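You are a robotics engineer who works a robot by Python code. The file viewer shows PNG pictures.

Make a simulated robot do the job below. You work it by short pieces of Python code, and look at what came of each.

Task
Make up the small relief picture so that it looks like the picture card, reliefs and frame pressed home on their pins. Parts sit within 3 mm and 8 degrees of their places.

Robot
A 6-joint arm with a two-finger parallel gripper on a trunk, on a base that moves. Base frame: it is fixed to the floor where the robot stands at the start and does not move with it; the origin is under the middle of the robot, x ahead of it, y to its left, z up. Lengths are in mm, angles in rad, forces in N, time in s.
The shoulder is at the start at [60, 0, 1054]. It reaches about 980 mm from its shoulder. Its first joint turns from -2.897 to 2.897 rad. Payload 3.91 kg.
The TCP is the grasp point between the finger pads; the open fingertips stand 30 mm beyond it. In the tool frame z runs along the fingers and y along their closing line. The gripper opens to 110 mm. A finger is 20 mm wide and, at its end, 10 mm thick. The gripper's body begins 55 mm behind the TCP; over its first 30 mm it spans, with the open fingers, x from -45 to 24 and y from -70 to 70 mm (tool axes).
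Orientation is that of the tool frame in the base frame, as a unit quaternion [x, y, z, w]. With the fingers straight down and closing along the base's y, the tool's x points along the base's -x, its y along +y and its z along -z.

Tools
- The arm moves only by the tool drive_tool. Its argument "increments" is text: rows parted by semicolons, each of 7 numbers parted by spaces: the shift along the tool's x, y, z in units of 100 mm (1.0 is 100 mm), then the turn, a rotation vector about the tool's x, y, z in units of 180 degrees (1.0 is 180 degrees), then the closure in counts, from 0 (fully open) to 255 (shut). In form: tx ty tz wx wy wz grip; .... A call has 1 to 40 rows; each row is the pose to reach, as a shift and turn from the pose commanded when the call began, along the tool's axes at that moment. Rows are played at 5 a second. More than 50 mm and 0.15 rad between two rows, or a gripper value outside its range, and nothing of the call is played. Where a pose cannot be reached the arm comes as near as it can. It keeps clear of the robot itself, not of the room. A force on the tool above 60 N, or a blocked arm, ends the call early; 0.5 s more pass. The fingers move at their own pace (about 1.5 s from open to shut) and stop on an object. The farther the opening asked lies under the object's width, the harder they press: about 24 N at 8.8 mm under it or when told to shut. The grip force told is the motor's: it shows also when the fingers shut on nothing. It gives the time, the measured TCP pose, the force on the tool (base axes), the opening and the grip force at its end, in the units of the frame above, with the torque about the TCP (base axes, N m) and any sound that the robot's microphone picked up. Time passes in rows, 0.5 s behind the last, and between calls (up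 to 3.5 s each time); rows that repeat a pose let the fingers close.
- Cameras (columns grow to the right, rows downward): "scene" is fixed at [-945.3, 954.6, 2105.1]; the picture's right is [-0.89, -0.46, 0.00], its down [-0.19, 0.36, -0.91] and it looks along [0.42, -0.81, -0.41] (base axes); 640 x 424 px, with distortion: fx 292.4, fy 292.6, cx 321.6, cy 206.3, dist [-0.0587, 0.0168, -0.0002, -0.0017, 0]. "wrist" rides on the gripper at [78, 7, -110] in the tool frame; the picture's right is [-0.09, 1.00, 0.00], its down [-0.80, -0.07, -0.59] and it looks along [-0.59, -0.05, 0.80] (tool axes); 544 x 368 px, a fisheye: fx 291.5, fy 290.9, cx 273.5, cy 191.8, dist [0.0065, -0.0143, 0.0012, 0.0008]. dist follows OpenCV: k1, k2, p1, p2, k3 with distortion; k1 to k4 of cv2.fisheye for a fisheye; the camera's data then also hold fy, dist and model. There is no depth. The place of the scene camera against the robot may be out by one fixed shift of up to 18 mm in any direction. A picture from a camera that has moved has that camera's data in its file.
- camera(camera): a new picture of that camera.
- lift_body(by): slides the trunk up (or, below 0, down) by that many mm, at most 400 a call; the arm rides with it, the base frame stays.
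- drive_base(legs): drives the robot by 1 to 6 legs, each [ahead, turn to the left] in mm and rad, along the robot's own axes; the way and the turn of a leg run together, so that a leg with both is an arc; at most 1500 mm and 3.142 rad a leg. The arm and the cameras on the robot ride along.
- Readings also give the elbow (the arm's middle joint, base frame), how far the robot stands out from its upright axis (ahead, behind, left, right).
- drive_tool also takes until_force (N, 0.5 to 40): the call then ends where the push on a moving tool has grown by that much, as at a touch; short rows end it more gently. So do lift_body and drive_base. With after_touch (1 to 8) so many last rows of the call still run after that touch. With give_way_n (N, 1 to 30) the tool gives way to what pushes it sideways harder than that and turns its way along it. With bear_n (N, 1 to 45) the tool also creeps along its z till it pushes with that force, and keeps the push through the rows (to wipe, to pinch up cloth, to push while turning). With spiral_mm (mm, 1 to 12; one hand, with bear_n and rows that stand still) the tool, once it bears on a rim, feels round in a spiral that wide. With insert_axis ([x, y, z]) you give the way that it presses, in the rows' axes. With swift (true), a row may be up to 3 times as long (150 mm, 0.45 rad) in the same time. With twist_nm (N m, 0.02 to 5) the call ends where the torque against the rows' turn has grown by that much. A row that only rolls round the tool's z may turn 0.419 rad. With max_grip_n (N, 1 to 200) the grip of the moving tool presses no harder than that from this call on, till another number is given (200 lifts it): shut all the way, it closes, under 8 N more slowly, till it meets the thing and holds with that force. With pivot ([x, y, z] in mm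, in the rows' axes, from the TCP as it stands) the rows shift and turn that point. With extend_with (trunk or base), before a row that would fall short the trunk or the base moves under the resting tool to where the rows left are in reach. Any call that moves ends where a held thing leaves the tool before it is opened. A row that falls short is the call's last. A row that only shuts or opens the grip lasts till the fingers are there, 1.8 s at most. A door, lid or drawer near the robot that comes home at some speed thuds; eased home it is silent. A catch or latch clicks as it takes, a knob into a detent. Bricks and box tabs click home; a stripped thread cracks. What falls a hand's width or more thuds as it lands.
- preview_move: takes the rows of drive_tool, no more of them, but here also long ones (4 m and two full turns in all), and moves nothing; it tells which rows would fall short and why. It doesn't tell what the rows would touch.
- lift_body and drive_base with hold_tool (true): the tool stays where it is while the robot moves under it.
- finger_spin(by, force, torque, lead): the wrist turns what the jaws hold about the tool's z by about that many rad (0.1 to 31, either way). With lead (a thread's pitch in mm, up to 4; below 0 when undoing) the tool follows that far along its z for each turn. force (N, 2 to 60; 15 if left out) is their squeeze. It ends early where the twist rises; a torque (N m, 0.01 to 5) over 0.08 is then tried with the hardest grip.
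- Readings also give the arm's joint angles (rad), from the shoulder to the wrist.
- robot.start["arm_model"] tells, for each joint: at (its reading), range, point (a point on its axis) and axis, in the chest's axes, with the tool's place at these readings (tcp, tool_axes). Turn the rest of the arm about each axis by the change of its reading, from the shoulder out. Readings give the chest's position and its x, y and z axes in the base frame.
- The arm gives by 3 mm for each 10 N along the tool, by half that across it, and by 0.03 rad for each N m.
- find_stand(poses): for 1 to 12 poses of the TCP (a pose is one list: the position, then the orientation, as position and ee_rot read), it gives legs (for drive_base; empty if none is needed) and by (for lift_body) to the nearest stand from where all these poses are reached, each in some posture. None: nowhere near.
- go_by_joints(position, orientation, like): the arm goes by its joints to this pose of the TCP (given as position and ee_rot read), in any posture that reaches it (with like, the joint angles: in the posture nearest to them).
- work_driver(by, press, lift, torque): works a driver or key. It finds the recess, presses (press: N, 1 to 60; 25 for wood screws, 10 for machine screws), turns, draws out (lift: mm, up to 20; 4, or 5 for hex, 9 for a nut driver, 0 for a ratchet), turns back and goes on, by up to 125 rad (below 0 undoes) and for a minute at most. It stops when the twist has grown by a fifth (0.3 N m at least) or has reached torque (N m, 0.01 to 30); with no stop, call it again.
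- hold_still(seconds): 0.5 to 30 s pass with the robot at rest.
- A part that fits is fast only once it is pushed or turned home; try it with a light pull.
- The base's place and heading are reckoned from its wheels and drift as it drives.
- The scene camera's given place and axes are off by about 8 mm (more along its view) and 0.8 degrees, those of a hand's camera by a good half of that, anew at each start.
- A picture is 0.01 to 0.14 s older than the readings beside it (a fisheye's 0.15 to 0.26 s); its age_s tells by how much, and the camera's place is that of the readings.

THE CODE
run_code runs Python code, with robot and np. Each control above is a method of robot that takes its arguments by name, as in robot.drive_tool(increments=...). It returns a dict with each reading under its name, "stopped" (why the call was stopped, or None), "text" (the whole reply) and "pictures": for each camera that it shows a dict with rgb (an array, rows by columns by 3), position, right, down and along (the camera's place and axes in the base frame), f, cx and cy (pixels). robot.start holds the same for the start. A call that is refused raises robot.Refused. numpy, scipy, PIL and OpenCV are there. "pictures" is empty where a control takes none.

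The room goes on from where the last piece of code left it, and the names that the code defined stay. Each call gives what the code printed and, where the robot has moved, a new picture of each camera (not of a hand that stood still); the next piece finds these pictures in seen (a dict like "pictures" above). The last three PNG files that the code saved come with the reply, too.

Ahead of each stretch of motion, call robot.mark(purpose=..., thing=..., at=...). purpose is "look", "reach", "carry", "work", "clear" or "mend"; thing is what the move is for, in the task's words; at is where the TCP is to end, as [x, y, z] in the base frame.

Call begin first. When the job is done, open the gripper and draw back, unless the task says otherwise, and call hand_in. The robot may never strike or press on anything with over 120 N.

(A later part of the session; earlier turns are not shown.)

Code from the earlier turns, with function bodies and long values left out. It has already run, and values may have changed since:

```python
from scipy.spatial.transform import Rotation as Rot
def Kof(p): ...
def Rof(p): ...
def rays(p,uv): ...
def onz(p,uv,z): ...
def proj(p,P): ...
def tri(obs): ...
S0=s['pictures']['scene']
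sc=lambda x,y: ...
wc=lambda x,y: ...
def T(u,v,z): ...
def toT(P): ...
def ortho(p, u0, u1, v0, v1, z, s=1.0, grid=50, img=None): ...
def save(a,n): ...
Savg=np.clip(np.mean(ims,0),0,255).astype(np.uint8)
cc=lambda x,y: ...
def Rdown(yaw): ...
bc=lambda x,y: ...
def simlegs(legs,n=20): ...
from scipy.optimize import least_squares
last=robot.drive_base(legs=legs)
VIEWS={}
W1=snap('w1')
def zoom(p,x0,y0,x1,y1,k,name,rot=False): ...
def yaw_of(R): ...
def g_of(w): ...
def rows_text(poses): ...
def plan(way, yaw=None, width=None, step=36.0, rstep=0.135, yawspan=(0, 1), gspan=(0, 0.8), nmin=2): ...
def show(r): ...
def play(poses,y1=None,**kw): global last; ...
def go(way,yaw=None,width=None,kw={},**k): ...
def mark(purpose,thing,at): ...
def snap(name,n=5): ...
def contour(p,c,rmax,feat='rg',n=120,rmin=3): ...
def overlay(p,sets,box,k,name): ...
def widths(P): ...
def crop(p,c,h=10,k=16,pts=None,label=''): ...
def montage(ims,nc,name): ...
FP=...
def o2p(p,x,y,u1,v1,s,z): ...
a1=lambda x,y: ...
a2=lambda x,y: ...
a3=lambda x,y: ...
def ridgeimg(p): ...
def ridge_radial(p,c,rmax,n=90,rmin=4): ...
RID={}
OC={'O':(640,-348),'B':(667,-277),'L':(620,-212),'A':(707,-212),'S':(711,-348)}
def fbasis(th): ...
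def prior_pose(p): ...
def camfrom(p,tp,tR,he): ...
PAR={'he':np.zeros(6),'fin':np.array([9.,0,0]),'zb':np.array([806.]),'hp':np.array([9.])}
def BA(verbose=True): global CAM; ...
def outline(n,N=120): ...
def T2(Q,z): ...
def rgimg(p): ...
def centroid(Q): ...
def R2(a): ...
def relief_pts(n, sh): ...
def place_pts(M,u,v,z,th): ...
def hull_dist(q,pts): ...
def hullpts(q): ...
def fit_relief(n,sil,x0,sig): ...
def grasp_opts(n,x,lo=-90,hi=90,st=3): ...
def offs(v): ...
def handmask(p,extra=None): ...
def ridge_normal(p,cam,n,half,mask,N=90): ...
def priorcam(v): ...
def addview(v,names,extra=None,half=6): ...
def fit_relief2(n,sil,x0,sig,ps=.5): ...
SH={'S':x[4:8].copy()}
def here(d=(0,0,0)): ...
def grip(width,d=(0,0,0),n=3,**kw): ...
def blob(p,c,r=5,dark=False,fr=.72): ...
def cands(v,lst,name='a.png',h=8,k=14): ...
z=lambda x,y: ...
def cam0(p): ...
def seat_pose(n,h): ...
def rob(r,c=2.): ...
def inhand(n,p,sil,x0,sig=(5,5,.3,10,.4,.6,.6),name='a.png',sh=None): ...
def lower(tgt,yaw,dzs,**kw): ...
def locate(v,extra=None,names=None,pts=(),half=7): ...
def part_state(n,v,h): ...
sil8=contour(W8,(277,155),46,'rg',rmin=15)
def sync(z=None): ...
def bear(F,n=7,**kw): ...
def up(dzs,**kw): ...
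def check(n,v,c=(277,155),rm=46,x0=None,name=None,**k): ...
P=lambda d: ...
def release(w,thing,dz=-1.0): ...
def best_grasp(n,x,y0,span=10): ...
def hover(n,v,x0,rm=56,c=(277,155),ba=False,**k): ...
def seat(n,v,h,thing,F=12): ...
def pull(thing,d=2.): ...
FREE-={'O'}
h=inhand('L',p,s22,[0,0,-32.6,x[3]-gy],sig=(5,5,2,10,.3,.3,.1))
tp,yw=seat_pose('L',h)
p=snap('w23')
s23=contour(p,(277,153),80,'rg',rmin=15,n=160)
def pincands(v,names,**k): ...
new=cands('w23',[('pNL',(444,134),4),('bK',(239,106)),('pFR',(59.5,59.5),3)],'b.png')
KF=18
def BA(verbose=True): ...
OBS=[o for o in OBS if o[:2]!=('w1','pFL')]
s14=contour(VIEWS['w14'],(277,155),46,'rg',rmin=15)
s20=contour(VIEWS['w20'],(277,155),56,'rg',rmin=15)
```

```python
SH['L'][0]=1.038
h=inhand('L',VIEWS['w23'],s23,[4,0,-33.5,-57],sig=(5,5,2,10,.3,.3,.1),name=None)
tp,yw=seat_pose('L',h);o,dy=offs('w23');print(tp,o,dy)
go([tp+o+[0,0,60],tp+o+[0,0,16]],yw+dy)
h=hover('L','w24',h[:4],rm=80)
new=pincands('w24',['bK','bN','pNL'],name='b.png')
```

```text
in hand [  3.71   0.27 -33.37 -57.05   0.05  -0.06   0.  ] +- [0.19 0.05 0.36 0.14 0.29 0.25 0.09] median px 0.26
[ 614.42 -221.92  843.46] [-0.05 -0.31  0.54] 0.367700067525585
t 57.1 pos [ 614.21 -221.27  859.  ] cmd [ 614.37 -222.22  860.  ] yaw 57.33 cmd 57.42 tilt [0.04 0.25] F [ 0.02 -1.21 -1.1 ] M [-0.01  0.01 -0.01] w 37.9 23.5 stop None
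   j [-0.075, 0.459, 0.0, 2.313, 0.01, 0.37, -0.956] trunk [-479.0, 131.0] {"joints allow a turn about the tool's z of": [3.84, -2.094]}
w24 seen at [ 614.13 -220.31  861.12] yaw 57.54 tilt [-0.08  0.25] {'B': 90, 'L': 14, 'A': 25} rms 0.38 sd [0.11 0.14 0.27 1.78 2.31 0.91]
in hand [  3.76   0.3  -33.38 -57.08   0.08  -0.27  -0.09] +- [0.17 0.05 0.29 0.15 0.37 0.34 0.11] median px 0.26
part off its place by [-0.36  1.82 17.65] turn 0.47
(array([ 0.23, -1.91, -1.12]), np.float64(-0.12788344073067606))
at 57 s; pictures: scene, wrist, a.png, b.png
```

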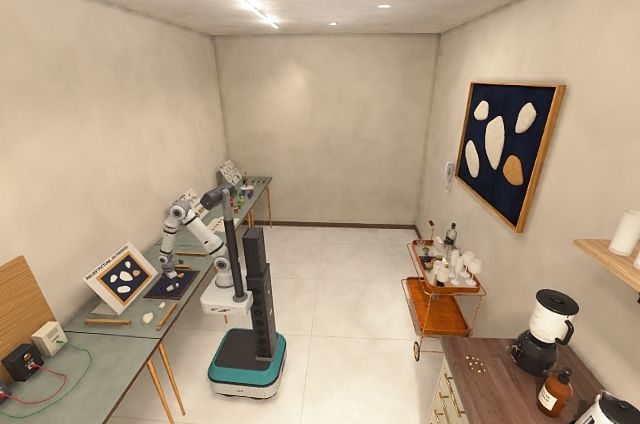

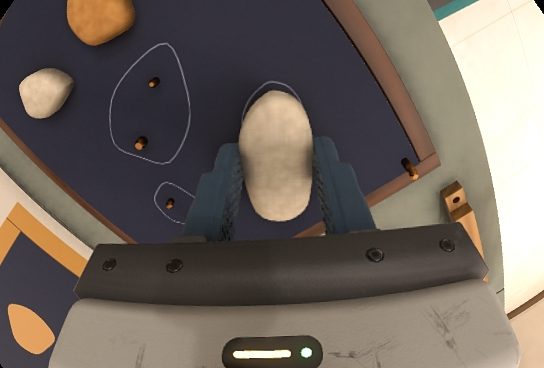

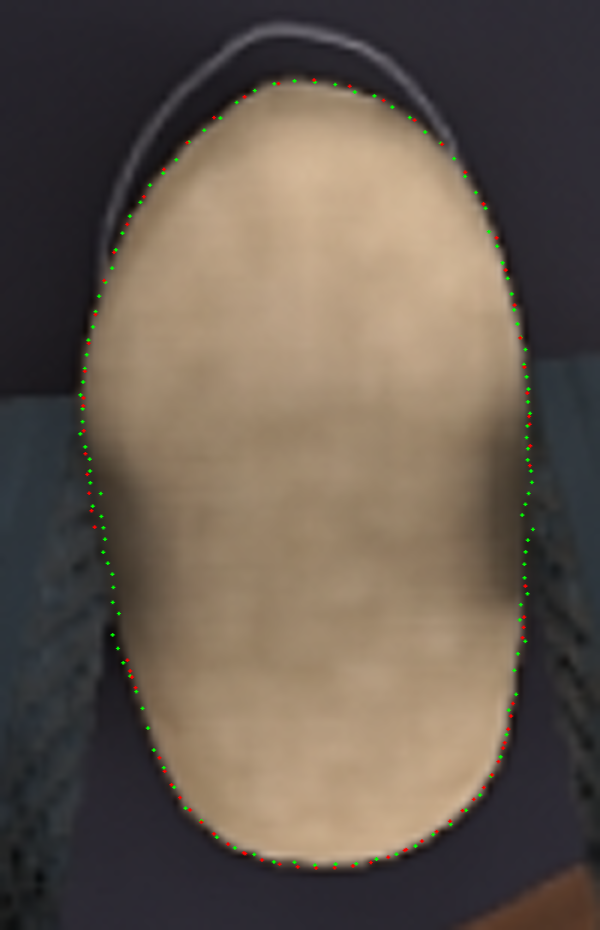

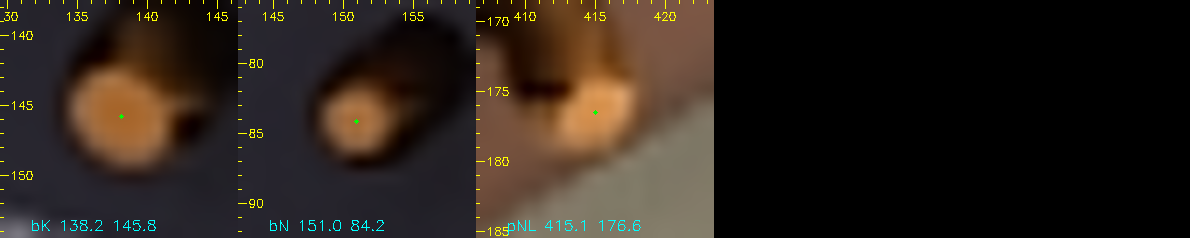

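```python
OBS+=new;addview('w24','BLA',s23,2);BA(False);part_state('L','w24',h)
r=seat('L','w24',h,'long oval white relief')
h=check('L','w25',x0=h[:4],rm=80)
if r.get('heard')=='snap':
    pull('long oval white relief');h=check('L','w26',x0=h[:4],rm=80)
```

```text
w24 {'B': 90, 'L': 10, 'A': 25}
{'v_w3': 1.7, 'o_A': 0.3, 'o_B': 0.4, 'o_L': 0.4, 'o_O': 0.3, 'o_S': 0.3}
part off its place by [-0.35  1.83 17.46] turn 0.44
t 59.4 pos [ 613.73 -223.89  846.  ] cmd [ 614.7  -223.91  835.55] yaw 56.84 cmd 56.97 tilt [0.11 0.03] F [-0.86  1.03  2.  ] M [-0.09 -0.    0.01] w 37.9 24.6 stop stopped in row 9: the force on the tool changed by as much as was asked; the commanded pose now lies on the row's line, as far along as the tool got
   j [-0.072, 0.49, 0.0, 2.314, 0.002, 0.335, -0.942] trunk [-479.0, 131.0] {"joints allow a turn about the tool's z of": [3.84, -2.094], 'heard': 'snap', 'stopped in row 9': "the force on the tool changed by as much as was asked; the commanded pose now lies on the row's line, as far along as the tool got"}
w25 seen at [ 614.36 -222.8   845.57] yaw 57.05 tilt [0.02 0.08] {'A': 21, 'B': 90} rms 0.31 sd [0.11 0.18 0.3  2.12 2.6  1.46]
in hand [  3.79   0.28 -33.43 -56.97  -0.02   0.18  -0.  ] +- [0.17 0.05 0.29 0.15 0.37 0.33 0.11] median px 0.24
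part off its place by [-0.2  -0.37  2.27] turn 0.08
t 60.1 pos [ 614.78 -223.48  847.5 ] cmd [ 614.7  -223.91  847.92] yaw 56.84 cmd 56.97 tilt [0.08 0.14] F [-0.4  -0.92 -4.6 ] M [-0.02 -0.08 -0.06] w 37.9 23.5 stop None
   j [-0.072, 0.489, 0.0, 2.314, 0.009, 0.335, -0.948] trunk [-479.0, 131.0] {"joints allow a turn about the tool's z of": [3.84, -2.094]}
w26 seen at [ 614.37 -222.82  845.64] yaw 57.05 tilt [-0.01  0.12] {'A': 21, 'B': 90} rms 0.34 sd [0.11 0.18 0.3  2.12 2.61 1.46]
in hand [  3.78   0.29 -33.48 -57.08  -0.01   0.32  -0.  ] +- [0.17 0.05 0.29 0.15 0.37 0.33 0.11] median px 0.27
part off its place by [-0.22 -0.37  2.29] turn -0.03
at 60 s; pictures: scene, wrist
```

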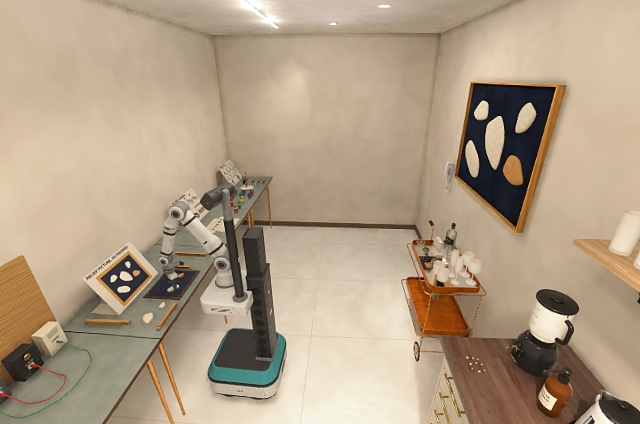

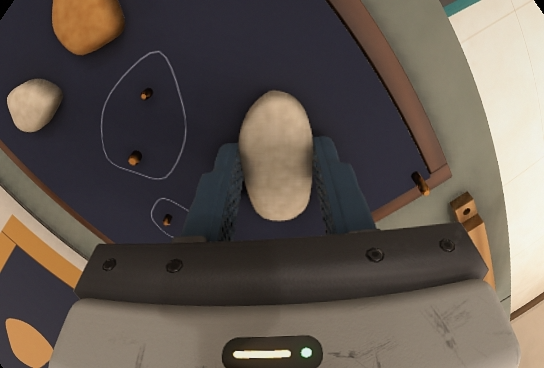

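```python
FREE-={'L'}
sh=[1.055,7.6,8,.37];ZT=PAR['zb'][0]-12
silA={'w23':contour(VIEWS['w23'],(416,208),23,'rg')}
XA=[fit_relief('A',silA,[605,-70,ZT,th]+sh,[20,20,.5,60,.01,1,1,.1]) for th in (-120,-60,0,60,120,180)]
CAM['s0']=dict(S0,rgb=Savg)
cB=contour(CAM['s0'],sc(617,685),9,'r',n=60,rmin=2)
XB=[fit_relief('B',{'s0':cB},[640,40,ZT,th]+sh,[20,20,.5,60,.01,1,1,.1]) for th in (-120,-60,0,60,120,180)]
overlay(VIEWS['w23'],[silA['w23']],(390,180,440,235),10,'a.png');
```

```text
A [606.87 -78.48 797.84 -87.54   0.63   9.77  24.03   0.43] +- [0.13 0.67 0.5  2.51 0.01 2.61 2.51 0.05] rms px 2.76
A [606.46 -64.81 797.82 -10.68   1.05   6.64   2.42   0.4 ] +- [0.14 0.76 0.5  1.04 0.01 1.2  6.61 0.11] rms px 1.58
A [606.52 -64.36 797.83  -4.21   1.05   3.84   6.99   0.42] +- [0.15 0.76 0.5  1.26 0.01 1.21 1.54 0.11] rms px 1.56
A [607.96 -77.12 797.84  68.25   0.65  10.59  21.33   0.38] +- [0.11 0.69 0.5  2.9  0.01 2.92 2.74 0.06] rms px 2.55
A [607.4  -65.51 797.81 175.79   1.05   5.53   6.78   0.44] +- [0.1  0.73 0.5  0.79 0.01 1.06 1.39 0.12] rms px 0.98
A [607.4  -65.51 797.81 175.8    1.05   5.53   6.78   0.44] +- [0.1  0.73 0.5  0.79 0.01 1.06 1.39 0.12] rms px 0.98
B [644.11  33.09 797.86 -90.15   1.04   3.58   7.55   0.41] +- [1.39 1.64 0.5  2.74 0.02 2.47 1.14 0.11] rms px 0.37
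B [644.12  33.08 797.86 -90.07   1.04   3.55   7.55   0.41] +- [1.39 1.64 0.5  2.73 0.02 2.46 1.14 0.11] rms px 0.37
B [643.77  34.71 797.86  69.03   1.04   6.13   7.74   0.4 ] +- [1.25 1.7  0.5  4.14 0.02 1.76 1.03 0.1 ] rms px 0.58
B [643.78  34.67 797.86  69.29   1.04   6.14   7.74   0.4 ] +- [1.25 1.69 0.5  4.14 0.02 1.75 1.03 0.1 ] rms px 0.57
B [643.18  33.01 797.86 107.3    1.04   5.47   7.45   0.42] +- [1.5  1.5  0.5  3.7  0.02 2.23 1.21 0.12] rms px 0.59
B [644.1   33.1  797.86 269.8    1.04   3.59   7.55   0.41] +- [1.4  1.64 0.5  2.74 0.02 2.47 1.14 0.11] rms px 0.38
at 60 s; pictures: a.png
```

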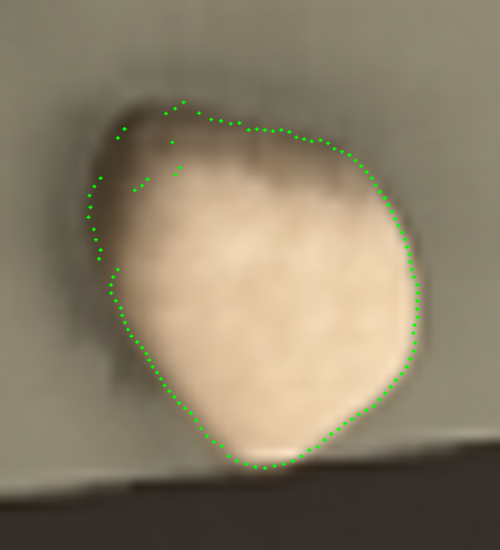

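```python
w,gy,gc=best_grasp('A',XA[-1],100,20)
release(50,'long oval white relief')
mark('reach','small white relief (upper left)',(*gc,833))
go([here((0,0,80)),(607,-80,935),(607,-66,888)],gy,56,yawspan=(.15,1),gspan=(.1,.8))
p=snap('w27');CAM['w27']=priorcam('w27')
silA={'w27':contour(p,(276,113),50,'rg',rmin=12)}
XA=[fit_relief2('A',silA,[607,-66,ZT,th]+sh,[20,20,.5,60,.01,.5,1,.1],ps=1) for th in (176,-4)]
x=XA[0];X=place_pts(relief_pts('A',x[4:8]),x[0],x[1],x[2],np.radians(x[3]))+T(*x[-3:])
overlay(p,[silA['w27'],hullpts(proj(CAM['w27'],X))],(230,60,325,170),7,'a.png');
```

```text
grasp (np.float64(32.48228387028204), np.float64(95.5), array([606.26, -64.97]))
t 60.9 pos [ 614.64 -222.54  846.8 ] cmd [ 614.7  -223.91  846.92] yaw 56.84 cmd 56.97 tilt [0.08 0.14] F [-0.12 -0.28 -1.  ] M [-0.02  0.03 -0.03] w 49.7 0.0 stop None
   j [-0.07, 0.489, 0.0, 2.314, 0.01, 0.337, -0.949] trunk [-479.0, 131.0] {"joints allow a turn about the tool's z of": [3.84, -2.094]}
t 62.9 pos [607.06 -65.17 888.5 ] cmd [607. -66. 888.] yaw 95.42 cmd 95.50 tilt [-0.25 -0.04] F [-0.48  0.65  0.4 ] M [-0.04 -0.01  0.02] w 55.8 0.1 stop None
   j [-0.464, 0.435, 0.0, 2.206, 0.005, 0.504, -1.222] trunk [-479.0, 131.0] {"joints allow a turn about the tool's z of": [4.189, -1.745]}
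A [607.879, -69.581, 797.736, 176.67, 1.031, 7.308, 6.539, 0.465] +- [1.   1.15 0.53 0.5  0.01 0.59 1.77 0.14] [ 0.   -0.01 -0.64] rms px 0.85
A [607.195, -70.72, 797.763, -4.482, 1.025, 8.187, 7.607, 0.453] +- [1.   1.15 0.52 0.94 0.01 0.9  1.09 0.14] [-0.   -0.02 -0.49] rms px 2.79
at 63 s; pictures: scene, wrist, a.png
```

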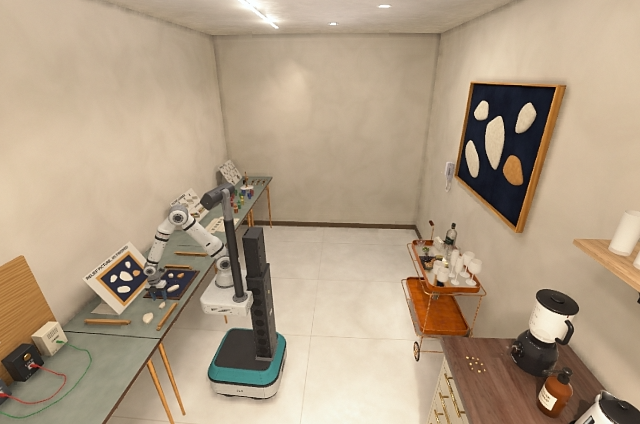

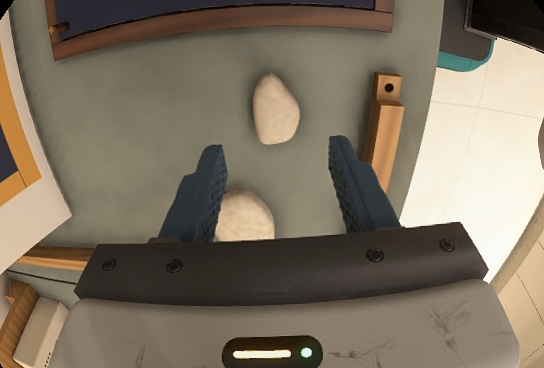

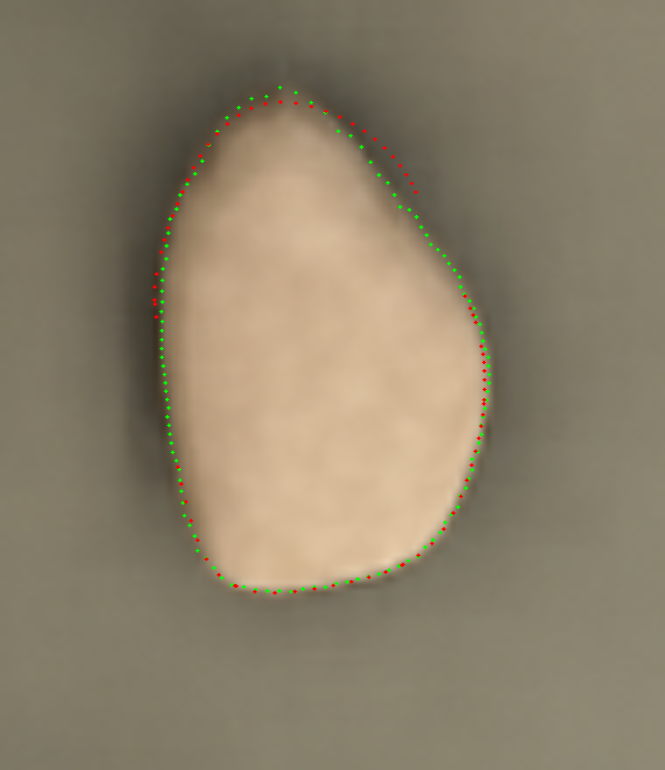

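```python
P=toT(onz(CAM['w27'],silA['w27'],ZT+4))[:,:2]
ys=np.arange(85,110,.5);ws=[np.ptp(P@[-np.sin(a),np.cos(a)]) for a in np.radians(ys)];gy=ys[np.argmin(ws)];print(gy,min(ws))
a=np.radians(gy);d=np.array([-np.sin(a),np.cos(a)]);e=np.array([np.cos(a),np.sin(a)])
gc=d*((P@d).max()+(P@d).min())/2+e*(centroid(P)@e);print(gc,offs('w27'))
o,dy=offs('w27')
go([(gc[0]+o[0],gc[1]+o[1],833)],gy,48)
p=snap('w28');s28=contour(p,(277,153),62,'rg',rmin=15)
SH['A']=np.array([1.04,7.6,8,.37])
h=inhand('A',p,s28,[0,0,-34,176.7-gy],sig=(5,5,2,10,.3,.3,.1))
```

```text
93.5 33.017562526405754
[606.63 -69.  ] (array([-0.25, -0.76, -0.48]), np.float64(0.08654900043060901))
t 63.8 pos [606.45 -69.59 833.1 ] cmd [606.38 -69.77 833.  ] yaw 93.67 cmd 93.50 tilt [-0.35 -0.1 ] F [-0.64  0.28 -0.1 ] M [ 0.03  0.04 -0.02] w 47.8 0.1 stop None
   j [-0.457, 0.562, 0.0, 2.222, 0.005, 0.363, -1.201] trunk [-479.0, 131.0] {"joints allow a turn about the tool's z of": [4.189, -1.745]}
in hand [ -0.43  -1.95 -34.61  82.31  -0.2   -0.11  -0.04] +- [0.27 0.05 0.47 0.36 0.29 0.29 0.1 ] median px 0.35
at 64 s; pictures: scene, wrist, a.png
```

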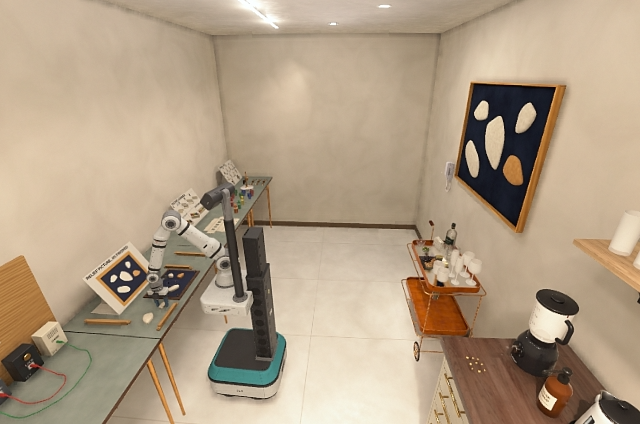

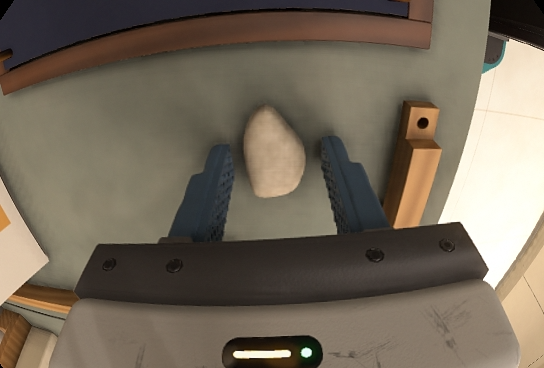

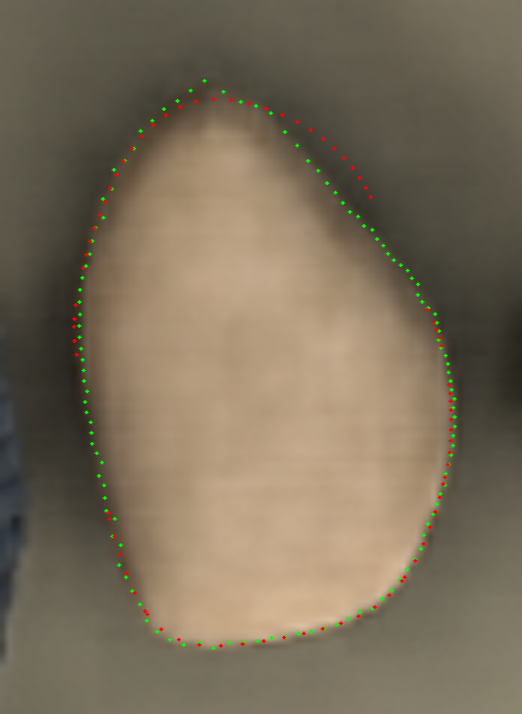

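```python
grip(20)
assert 28<last['width']<36
tp,yw=seat_pose('A',h)
mark('carry','small white relief (upper left)',tp)
go([here((0,0,85)),(670,-170,935),tp+[0,-1.5,62]],yw,yawspan=(.08,1),rstep=.145)
p=snap('w29');s29=contour(p,(277,153),62,'rg',rmin=15)
locate('w29',s29,'B')
zoom(p,0,0,544,260,2.5,'a.png')
new=pincands('w29',['aK','pFL','pNL','bN'],name='b.png')
```

```text
t 65.0 pos [606.8  -69.53 832.7 ] cmd [606.38 -69.77 833.  ] yaw 93.67 cmd 93.50 tilt [-0.35 -0.1 ] F [-0.24 -0.55 -0.5 ] M [-0.04  0.02 -0.02] w 31.1 23.6 stop None
   j [-0.457, 0.562, 0.0, 2.22, 0.005, 0.363, -1.199] trunk [-479.0, 131.0] {'mean force': [0.14, 0.18, 0.21], "joints allow a turn about the tool's z of": [4.189, -1.745]}
t 70.5 pos [ 703.12 -219.69  907.9 ] cmd [ 703.61 -220.3   906.49] yaw -82.42 cmd -82.31 tilt [0.02 0.16] F [-0.03 -0.31 -1.  ] M [-0.01 -0.02 -0.04] w 31.1 23.7 stop None
   j [-0.068, 0.487, 0.0, 2.025, 0.0, 0.628, 1.489] trunk [-479.0, 131.0] {"joints allow a turn about the tool's z of": [1.396, -4.363]}
w29 seen at [ 704.33 -218.6   906.57] yaw -82.36 tilt [0.09 0.08] {'B': 27} rms 0.42 sd [0.45 0.68 0.77 3.32 3.32 3.33]
at 70 s; pictures: scene, wrist, a.png, b.png
```

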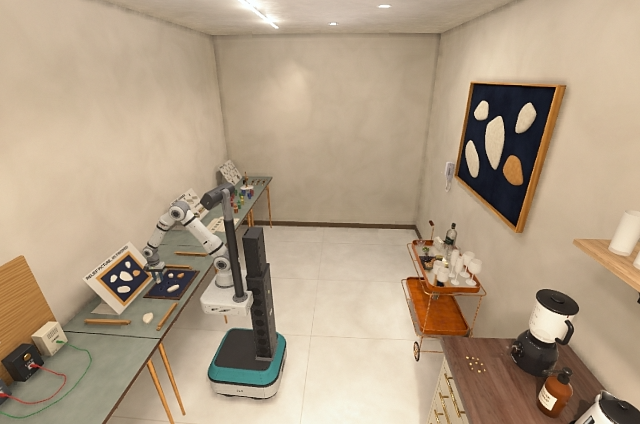

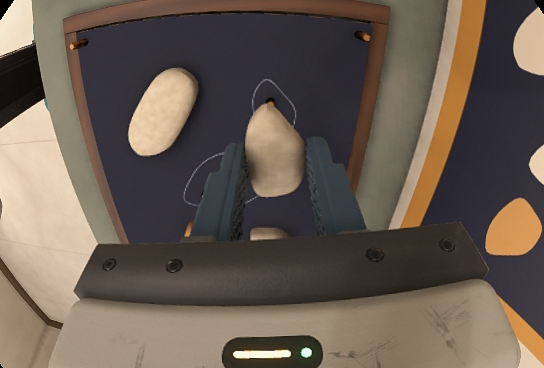

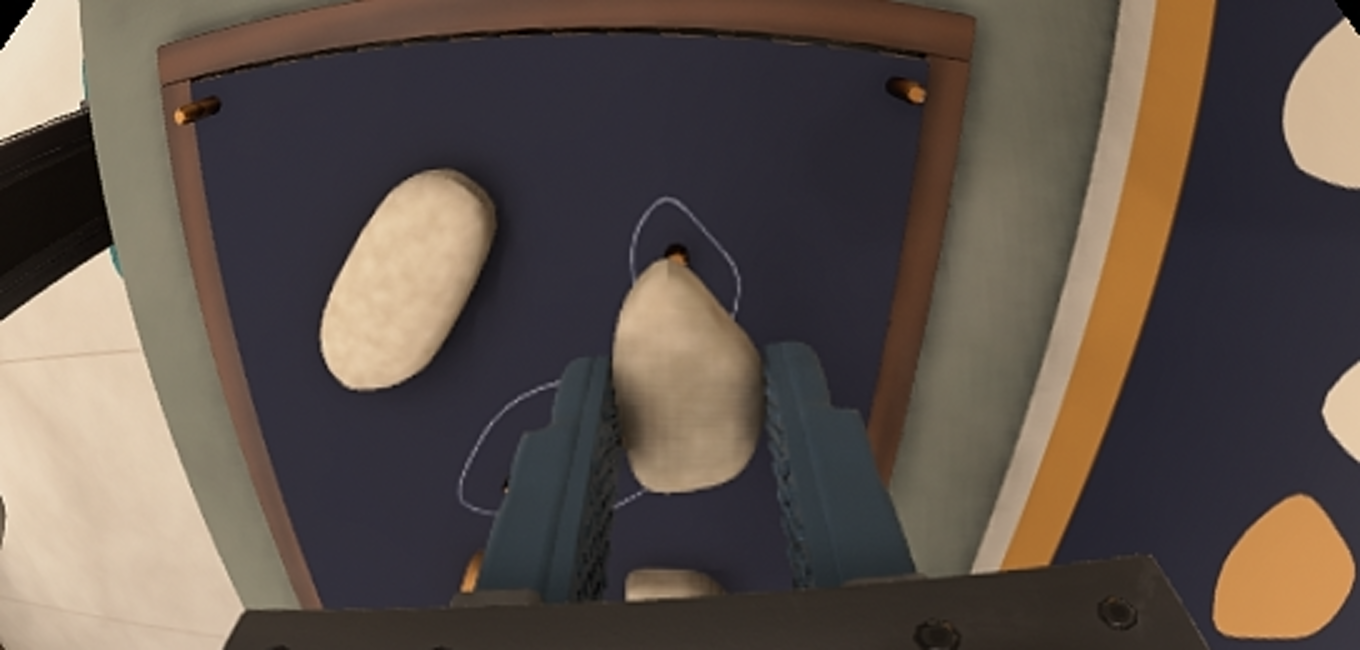

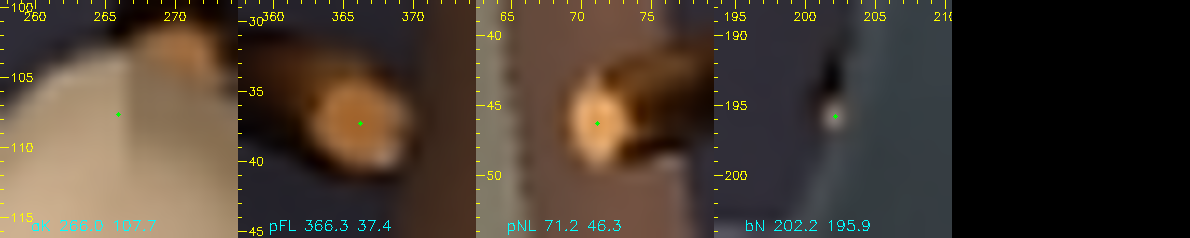

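```python
OBS+=new[1:3]
RID.pop(('w1','A'))
addview('w29','AB',s29,6);BA(False);addview('w29','AB',s29,3);BA(False)
overlay(VIEWS['w29'],[RID['w29','A'],proj(CAM['w29'],T2(outline('A'),PAR['zb'][0]))],(235,70,315,155),9,'b.png')
print({k:PAR[k] for k in ('he','zb','hc','p_pFL','p_pNL','p_pFR','p_pNR')})
SH['A']=np.array([1.055,7.6,8,.37])
h=inhand('A',VIEWS['w29'],s29,[0,0,-34.5,82],sig=(5,5,1,10,.3,.3,.15))
```

```text
w29 {'A': 62, 'B': 26}
{'v_w29': 1.1, 'v_w3': 1.6, 'v_w4': 1.0, 'o_A': 0.3, 'o_B': 0.4, 'o_L': 0.4, 'o_O': 0.3, 'o_S': 0.3}
w29 {'A': 62, 'B': 25}
{'v_w29': 1.1, 'v_w3': 1.6, 'v_w4': 1.0, 'o_A': 0.3, 'o_B': 0.4, 'o_L': 0.4, 'o_O': 0.3, 'o_S': 0.3}
{'he': array([-0.75, -1.64,  0.86,  0.64,  2.73, -0.98]), 'zb': array([810.37]), 'hc': array([18.87]), 'p_pFL': array([ 757.53, -154.44,  829.26]), 'p_pNL': array([ 553.9 , -156.58,  829.25]), 'p_pFR': array([ 760.17, -412.54,  829.23]), 'p_pNR': array([ 557.04, -415.18,  829.24])}
in hand [ -0.73  -1.44 -34.04  79.99   0.09  -0.25  -0.08] +- [0.3  0.05 0.53 0.28 0.29 0.29 0.12] median px 0.30
at 70 s; pictures: b.png, a.png
```

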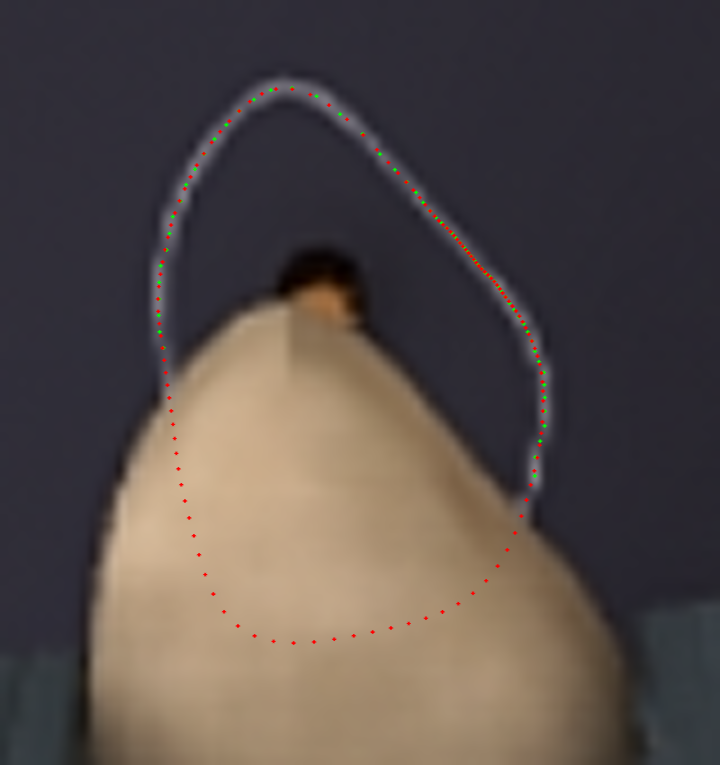

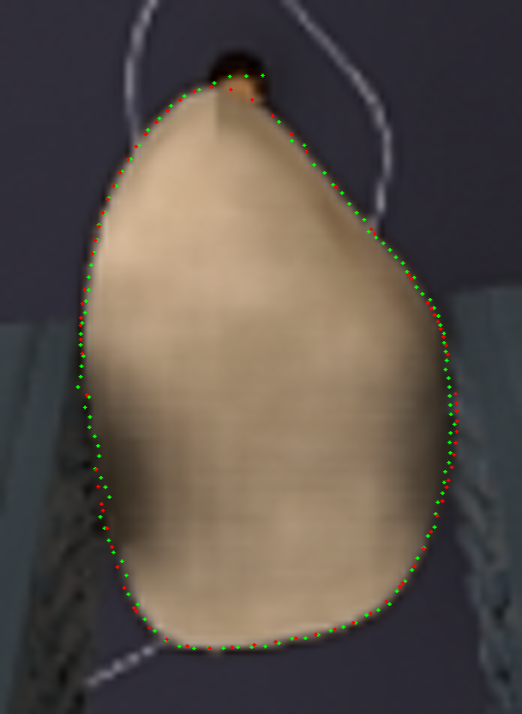

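```python
def unb(h): h=h.copy();h[0]-=.8;return h
tp,yw=seat_pose('A',unb(h));o,dy=offs('w29');print(tp,o,dy)
go([tp+o+[0,0,15]],yw+dy)
p=snap('w30');s30=contour(p,(277,153),62,'rg',rmin=15)
locate('w30',s30,'AB')
new=pincands('w30',['pFL','pNL'],name='b.png')
locate('w30',s30,'AB',pts=[(n,c) for _,n,c in new])
h=inhand('A',p,s30,[0,0,-34.2,80],sig=(5,5,.7,10,.3,.3,.15));part_state('A','w30',unb(h))
```

```text
[ 703.11 -221.08  844.41] [-0.17 -1.34 -0.16] -0.24840103997239468
t 71.4 pos [ 702.65 -222.76  859.1 ] cmd [ 702.95 -222.42  859.25] yaw -80.22 cmd -80.24 tilt [0. 0.] F [0.53 0.97 0.  ] M [-0.    0.02  0.02] w 31.1 23.9 stop None
   j [-0.065, 0.583, 0.0, 2.039, 0.0, 0.522, 1.449] trunk [-479.0, 131.0] {"joints allow a turn about the tool's z of": [1.571, -4.363]}
w30 seen at [ 702.87 -221.82  858.11] yaw -80.26 tilt [-0.01  0.09] {'A': 43, 'B': 36} rms 0.33 sd [0.16 0.11 0.38 3.06 3.05 1.09]
w30 seen at [ 702.76 -221.79  858.11] yaw -80.26 tilt [0.13 0.04] {'A': 43, 'B': 36} rms 0.49 sd [0.14 0.09 0.25 2.24 2.64 0.83]
in hand [ -0.62  -1.39 -34.24  80.5    0.08  -0.16  -0.08] +- [0.26 0.05 0.46 0.26 0.29 0.29 0.11] median px 0.25
part off its place by [-0.19 -0.77 13.49] turn 0.24
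at 71 s; pictures: scene, wrist, b.png, a.png
```

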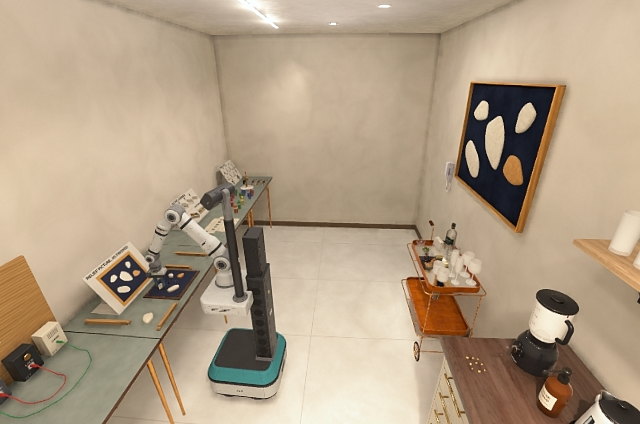

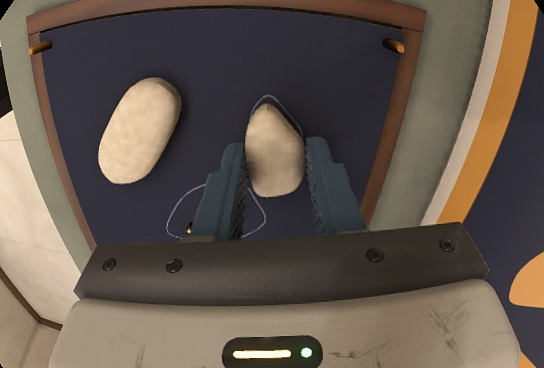

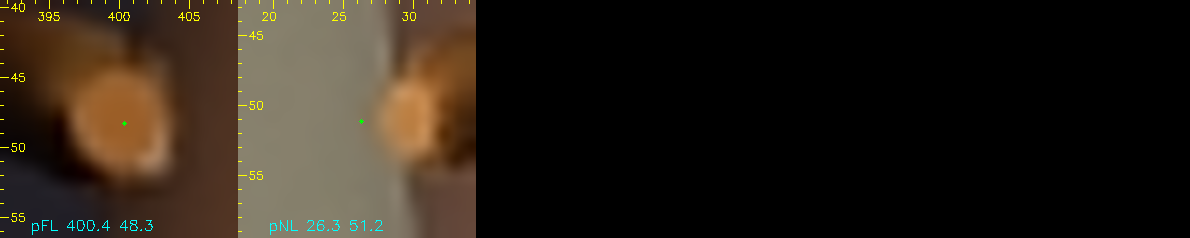

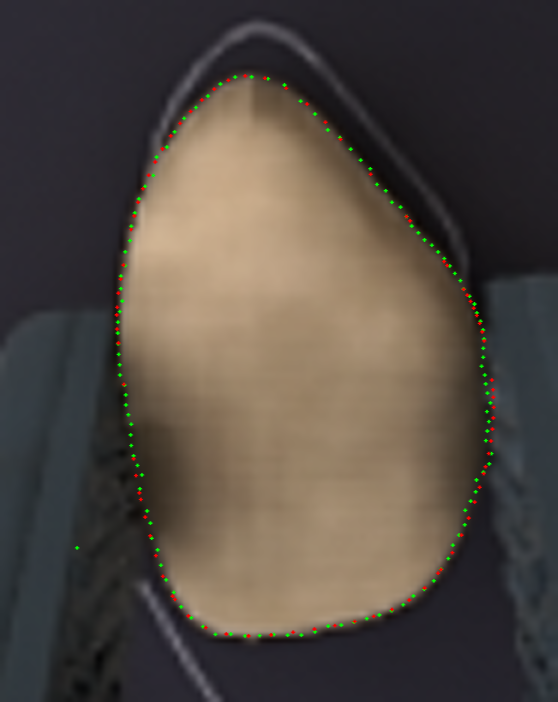

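```python
OBS+=[('w30','pFL',(400.2,48.3)),('w30','pNL',(29.7,51.1))];addview('w30','AB',s30,2)
r=seat('A','w30',unb(h),'small white relief (upper left)')
h=check('A','w31',x0=h[:4],rm=62)
if r.get('heard')=='snap':
    pull('small white relief (upper left)');h=check('A','w32',x0=h[:4],rm=62)
    new=pincands('w32',['pFL','pNL'],name='b.png');locate('w32',s30,'B',pts=[(n,c) for _,n,c in new[:1]]);part_state('A','w32',unb(h))
```

```text
w30 {'A': 43, 'B': 36}
t 74.3 pos [ 703.34 -220.44  845.5 ] cmd [ 703.21 -221.64  838.76] yaw -80.22 cmd -80.48 tilt [0.09 0.07] F [-0.79  0.45  0.7 ] M [ 0.05 -0.02  0.  ] w 31.1 24.6 stop stopped in row 11: the force on the tool changed by as much as was asked; the commanded pose now lies on the row's line, as far along as the tool got
   j [-0.066, 0.613, 0.0, 2.039, 0.002, 0.492, 1.45] trunk [-479.0, 131.0] {"joints allow a turn about the tool's z of": [1.571, -4.363], 'heard': 'snap', 'stopped in row 11': "the force on the tool changed by as much as was asked; the commanded pose now lies on the row's line, as far along as the tool got"}
w31 seen at [ 703.08 -220.34  845.15] yaw -80.30 tilt [0.03 0.02] {'B': 23} rms 0.21 sd [0.31 0.6  0.97 3.45 3.45 3.22]
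in hand [ -0.57  -1.39 -34.17  80.42   0.2   -0.77  -0.14] +- [0.18 0.05 0.29 0.27 0.37 0.51 0.1 ] median px 0.23
part off its place by [ 0.2  -0.17  0.6 ] turn 0.12
t 75.0 pos [ 703.24 -220.4   845.5 ] cmd [ 703.21 -221.64  847.36] yaw -80.37 cmd -80.48 tilt [-0.07  0.09] F [-0.93 -1.12 -4.8 ] M [ 0.05 -0.03 -0.03] w 31.0 23.5 stop None
   j [-0.066, 0.611, 0.0, 2.039, 0.002, 0.492, 1.45] trunk [-479.0, 131.0] {"joints allow a turn about the tool's z of": [1.571, -4.363]}
w32 seen at [ 703.14 -220.41  845.04] yaw -80.36 tilt [-0.08  0.04] {'B': 23} rms 0.23 sd [0.31 0.59 0.97 3.45 3.45 3.23]
in hand [ -0.57  -1.36 -34.11  80.54   0.1   -0.65  -0.19] +- [0.18 0.05 0.29 0.27 0.38 0.51 0.1 ] median px 0.26
part off its place by [ 0.23 -0.23  0.56] turn 0.17
w32 seen at [ 703.   -220.44  844.79] yaw -80.28 tilt [-0.11 -0.  ] {'B': 23} rms 0.27 sd [0.16 0.18 0.27 3.2  3.44 1.54]
part off its place by [-0.06  0.5   0.31] turn 0.26
at 75 s; pictures: scene, wrist, b.png
```

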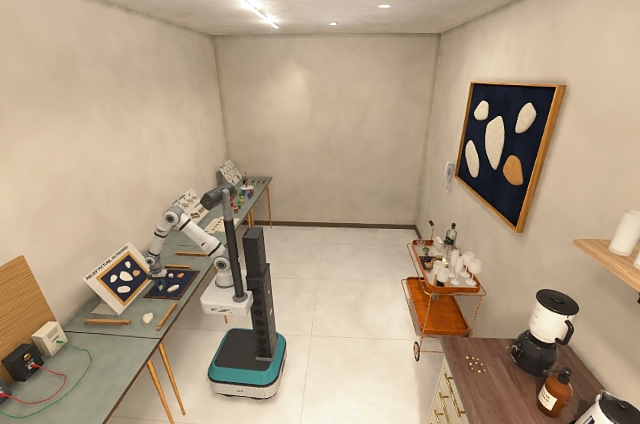

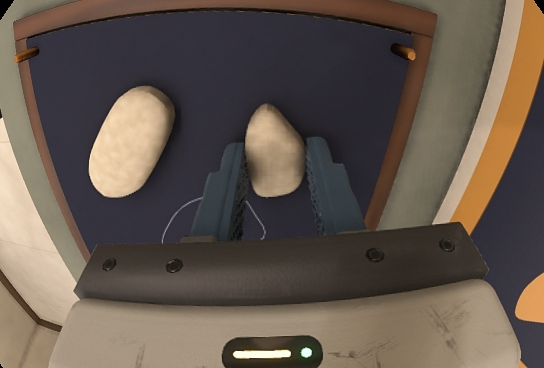

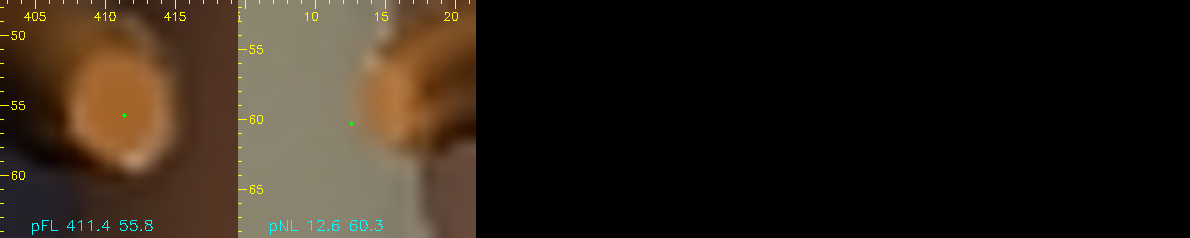

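```python
FREE-={'A'}
w,gy,gc=best_grasp('B',XB[0],-65,20)
release(43,'small white relief (upper left)')
mark('reach','large white relief',(*gc,833))
go([here((0,0,90)),(648,10,945),(643,30,890)],gy,76,yawspan=(.15,1),gspan=(.1,.8))
p=snap('w33');CAM['w33']=priorcam('w33');ZT=PAR['zb'][0]-12
silB={'w33':contour(p,(276,113),75,'rg',rmin=20,n=180)}
XB=[fit_relief2('B',silB,[643,30,ZT,th]+sh,[20,20,.5,60,.005,.5,1,.1],ps=1) for th in (-90,90)]
x=XB[0];X=place_pts(relief_pts('B',x[4:8]),x[0],x[1],x[2],np.radians(x[3]))+T(*x[-3:])
overlay(p,[silB['w33'],hullpts(proj(CAM['w33'],X))],(220,40,335,190),6,'a.png');
```

```text
grasp (np.float64(55.72527603773426), np.float64(-62.5), array([646.07,  29.46]))
t 75.7 pos [ 704.95 -220.49  844.8 ] cmd [ 703.21 -221.64  846.36] yaw -80.37 cmd -80.48 tilt [-0.07  0.09] F [ 0.16 -0.39  1.2 ] M [0.01 0.01 0.01] w 43.2 0.1 stop None
   j [-0.066, 0.611, 0.0, 2.037, 0.002, 0.496, 1.45] trunk [-479.0, 131.0] {"joints allow a turn about the tool's z of": [1.571, -4.363]}
t 78.4 pos [642.83  30.39 890.8 ] cmd [643.  30. 890.] yaw -62.55 cmd -62.50 tilt [-0.08 -0.08] F [0.22 0.01 0.2 ] M [-0.01  0.02 -0.04] w 75.2 0.1 stop None
   j [-0.611, 0.559, 0.0, 1.957, 0.002, 0.628, 1.682] trunk [-479.0, 131.0] {"joints allow a turn about the tool's z of": [1.222, -4.712]}
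B [636.882, 36.349, 798.373, -91.099, 1.055, 7.299, 7.236, 0.407] +- [1.01 1.03 0.48 0.19 0.   0.55 1.24 0.09] [-0.02  0.03  0.  ] rms px 0.23
B [636.806, 38.486, 798.154, 89.074, 0.862, 23.614, 21.676, -0.001] +- [ 2.02  6.29  0.57  0.57  0.04 44.35 44.32  0.02] [-1.09  3.2  -3.4 ] rms px 5.81
at 78 s; pictures: scene, wrist, a.png
```

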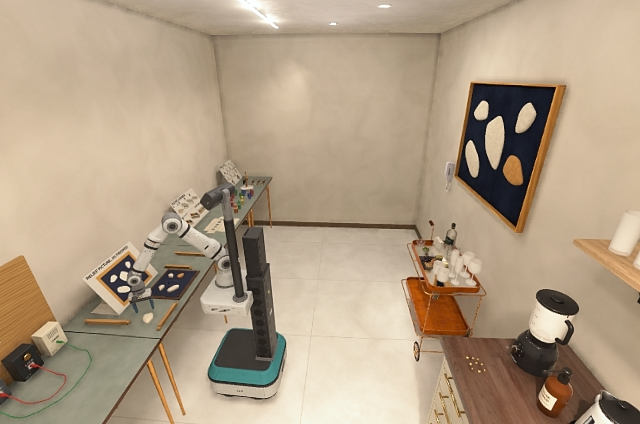

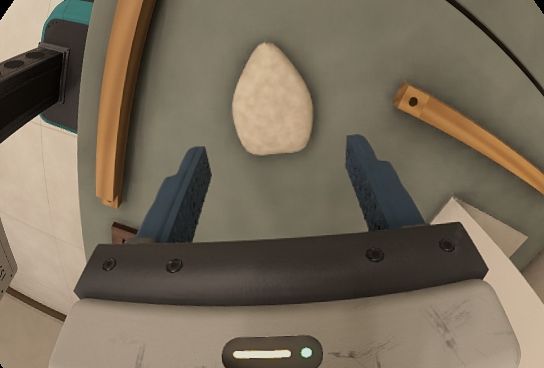

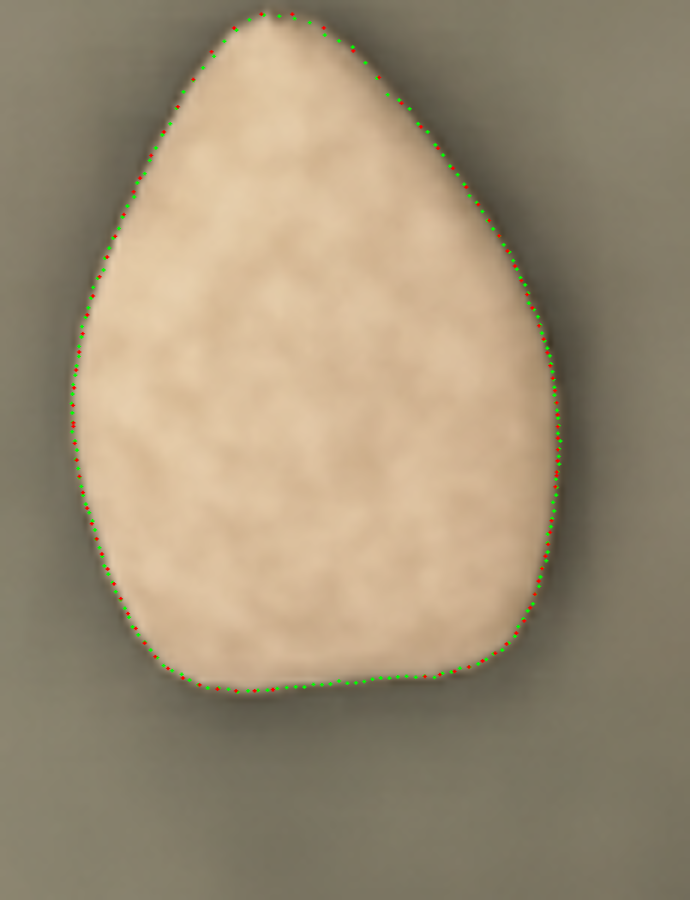

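```python
SH['B']=np.array([1.055,7.6,8,.37])
w,gy,gc=best_grasp('B',x,-63,10)
py=gy-x[3];pc=centroid(outline('B'))+R2(np.radians(-x[3]))@(gc-x[:2])
for sg in (-1,1):
    F=np.array([[a,sg*b] for a in np.linspace(-10,10,11) for b in (33,45)])@R2(np.radians(py)).T+pc
    print(sg,{n:round(float(np.min(np.linalg.norm(F[:,None]-outline(n)[None],axis=2)))-1.5,1) for n in 'SOLA'})
o,dy=offs('w33');print(o)
go([(gc[0]+o[0],gc[1]+o[1],860),(gc[0]+o[0],gc[1]+o[1],833)],gy,70)
p=snap('w34');s34=contour(p,(277,148),90,'rg',rmin=20,n=180)
h=inhand('B',p,s34,[0,0,-34,x[3]-gy],sig=(5,5,2,10,.3,.3,.1))
```

```text
grasp (np.float64(56.73679805206816), np.float64(-63.5), array([638.82,  32.62]))
-1 {'S': 12.0, 'O': 26.9, 'L': 87.6, 'A': 62.8}
1 {'S': 90.0, 'O': 71.1, 'L': 12.6, 'A': 30.8}
[ 0.53 -0.27 -0.24]
t 79.3 pos [639.01  31.62 832.5 ] cmd [639.35  32.35 833.  ] yaw -63.38 cmd -63.50 tilt [-0.08  0.08] F [ 0.28 -0.12 -0.1 ] M [-0.04  0.01 -0.02] w 70.0 0.0 stop None
   j [-0.616, 0.668, 0.0, 1.97, 0.005, 0.504, 1.7] trunk [-479.0, 131.0] {"joints allow a turn about the tool's z of": [1.222, -4.712]}
in hand [ -5.11   0.51 -33.89 -27.78   0.16  -0.08  -0.01] +- [0.14 0.03 0.29 0.13 0.25 0.26 0.1 ] median px 0.18
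at 79 s; pictures: scene, wrist, a.png
```

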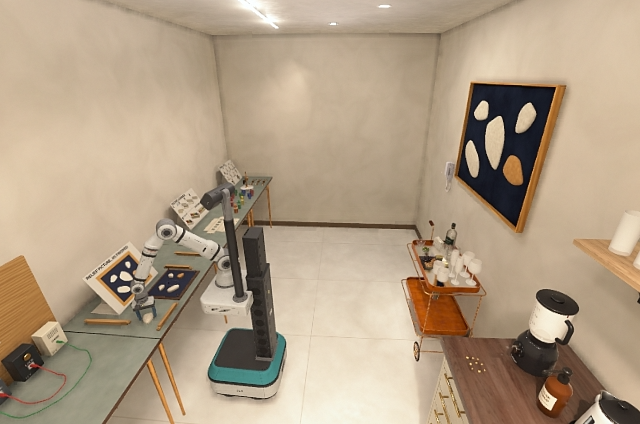

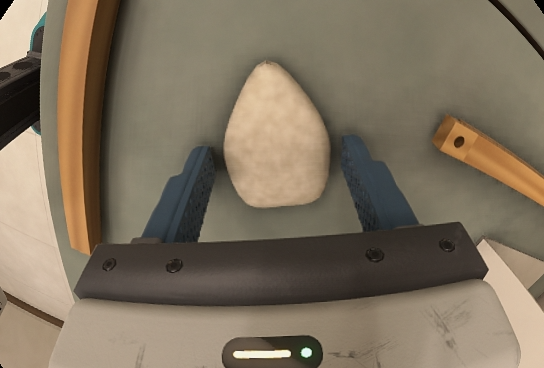

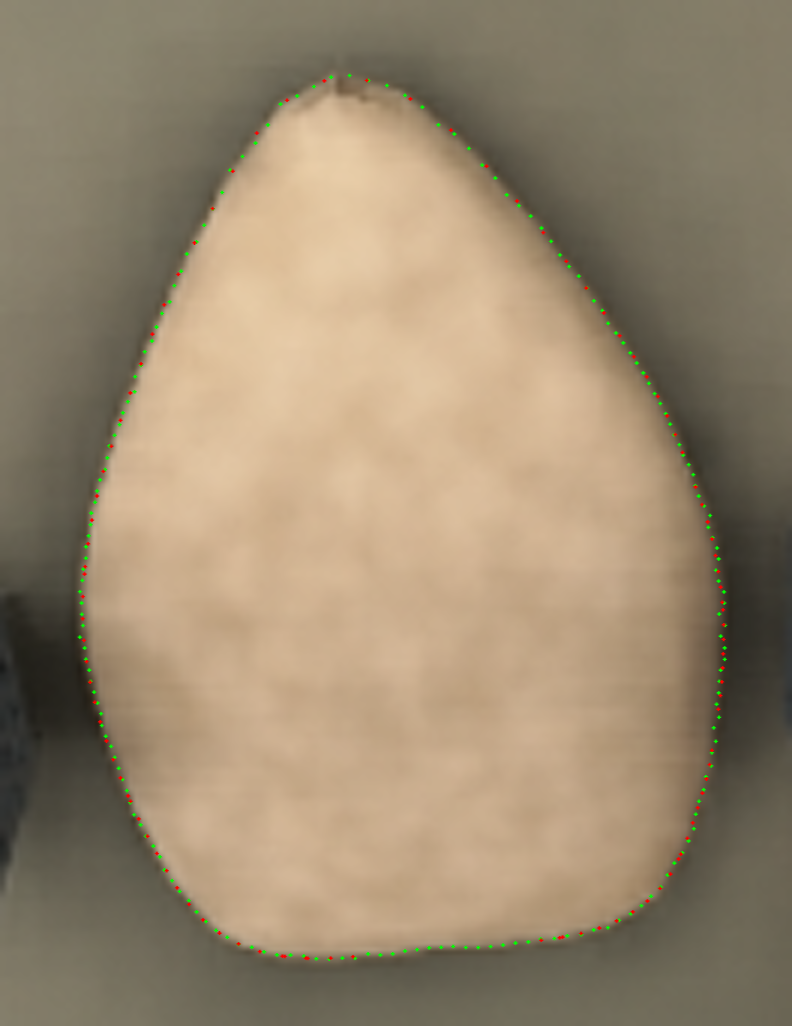

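```python
grip(44)
assert 52<last['width']<60
tp,yw=seat_pose('B',unb(h));OFF=np.array([0,-1.5,0])
mark('carry','large white relief',tp)
go([here((0,0,115)),tp+OFF+[0,0,115],tp+OFF+[0,0,26]],yw,yawspan=(.1,.85),step=40)
p=snap('w35');s35=contour(p,(277,148),92,'rg',rmin=20,n=180)
CAM['w35']=priorcam('w35')
h=inhand('B',p,s35,h[:4],sig=(5,5,.7,10,.3,.3,.15))
zoom(p,0,0,544,260,2.5,'b.png')
new=pincands('w35',['pFL','pNL','pNR','pFR'][1:2]+['pFR'],name='c.png')
```

```text
t 80.5 pos [637.77  31.28 832.1 ] cmd [639.35  32.35 833.  ] yaw -63.38 cmd -63.50 tilt [-0.08  0.08] F [0.59 0.61 0.  ] M [-0.01 -0.03  0.02] w 54.9 23.7 stop None
   j [-0.618, 0.668, 0.0, 1.972, 0.003, 0.503, 1.702] trunk [-479.0, 131.0] {'mean force': [-0.15, 0.2, 0.26], "joints allow a turn about the tool's z of": [1.222, -4.712]}
t 84.6 pos [ 669.41 -283.65  869.5 ] cmd [ 668.91 -283.78  870.27] yaw 27.68 cmd 27.78 tilt [-0.11 -0.12] F [0.26 0.1  0.1 ] M [0.   0.03 0.02] w 54.9 23.9 stop None
   j [0.072, 0.511, 0.0, 2.142, -0.003, 0.492, -0.571] trunk [-479.0, 131.0] {"joints allow a turn about the tool's z of": [3.491, -2.443]}
in hand [ -4.84  -0.01 -33.82 -27.71  -0.07  -0.2   -0.01] +- [0.17 0.04 0.35 0.13 0.25 0.26 0.13] median px 0.20
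at 85 s; pictures: scene, wrist, a.png, b.png, c.png
```

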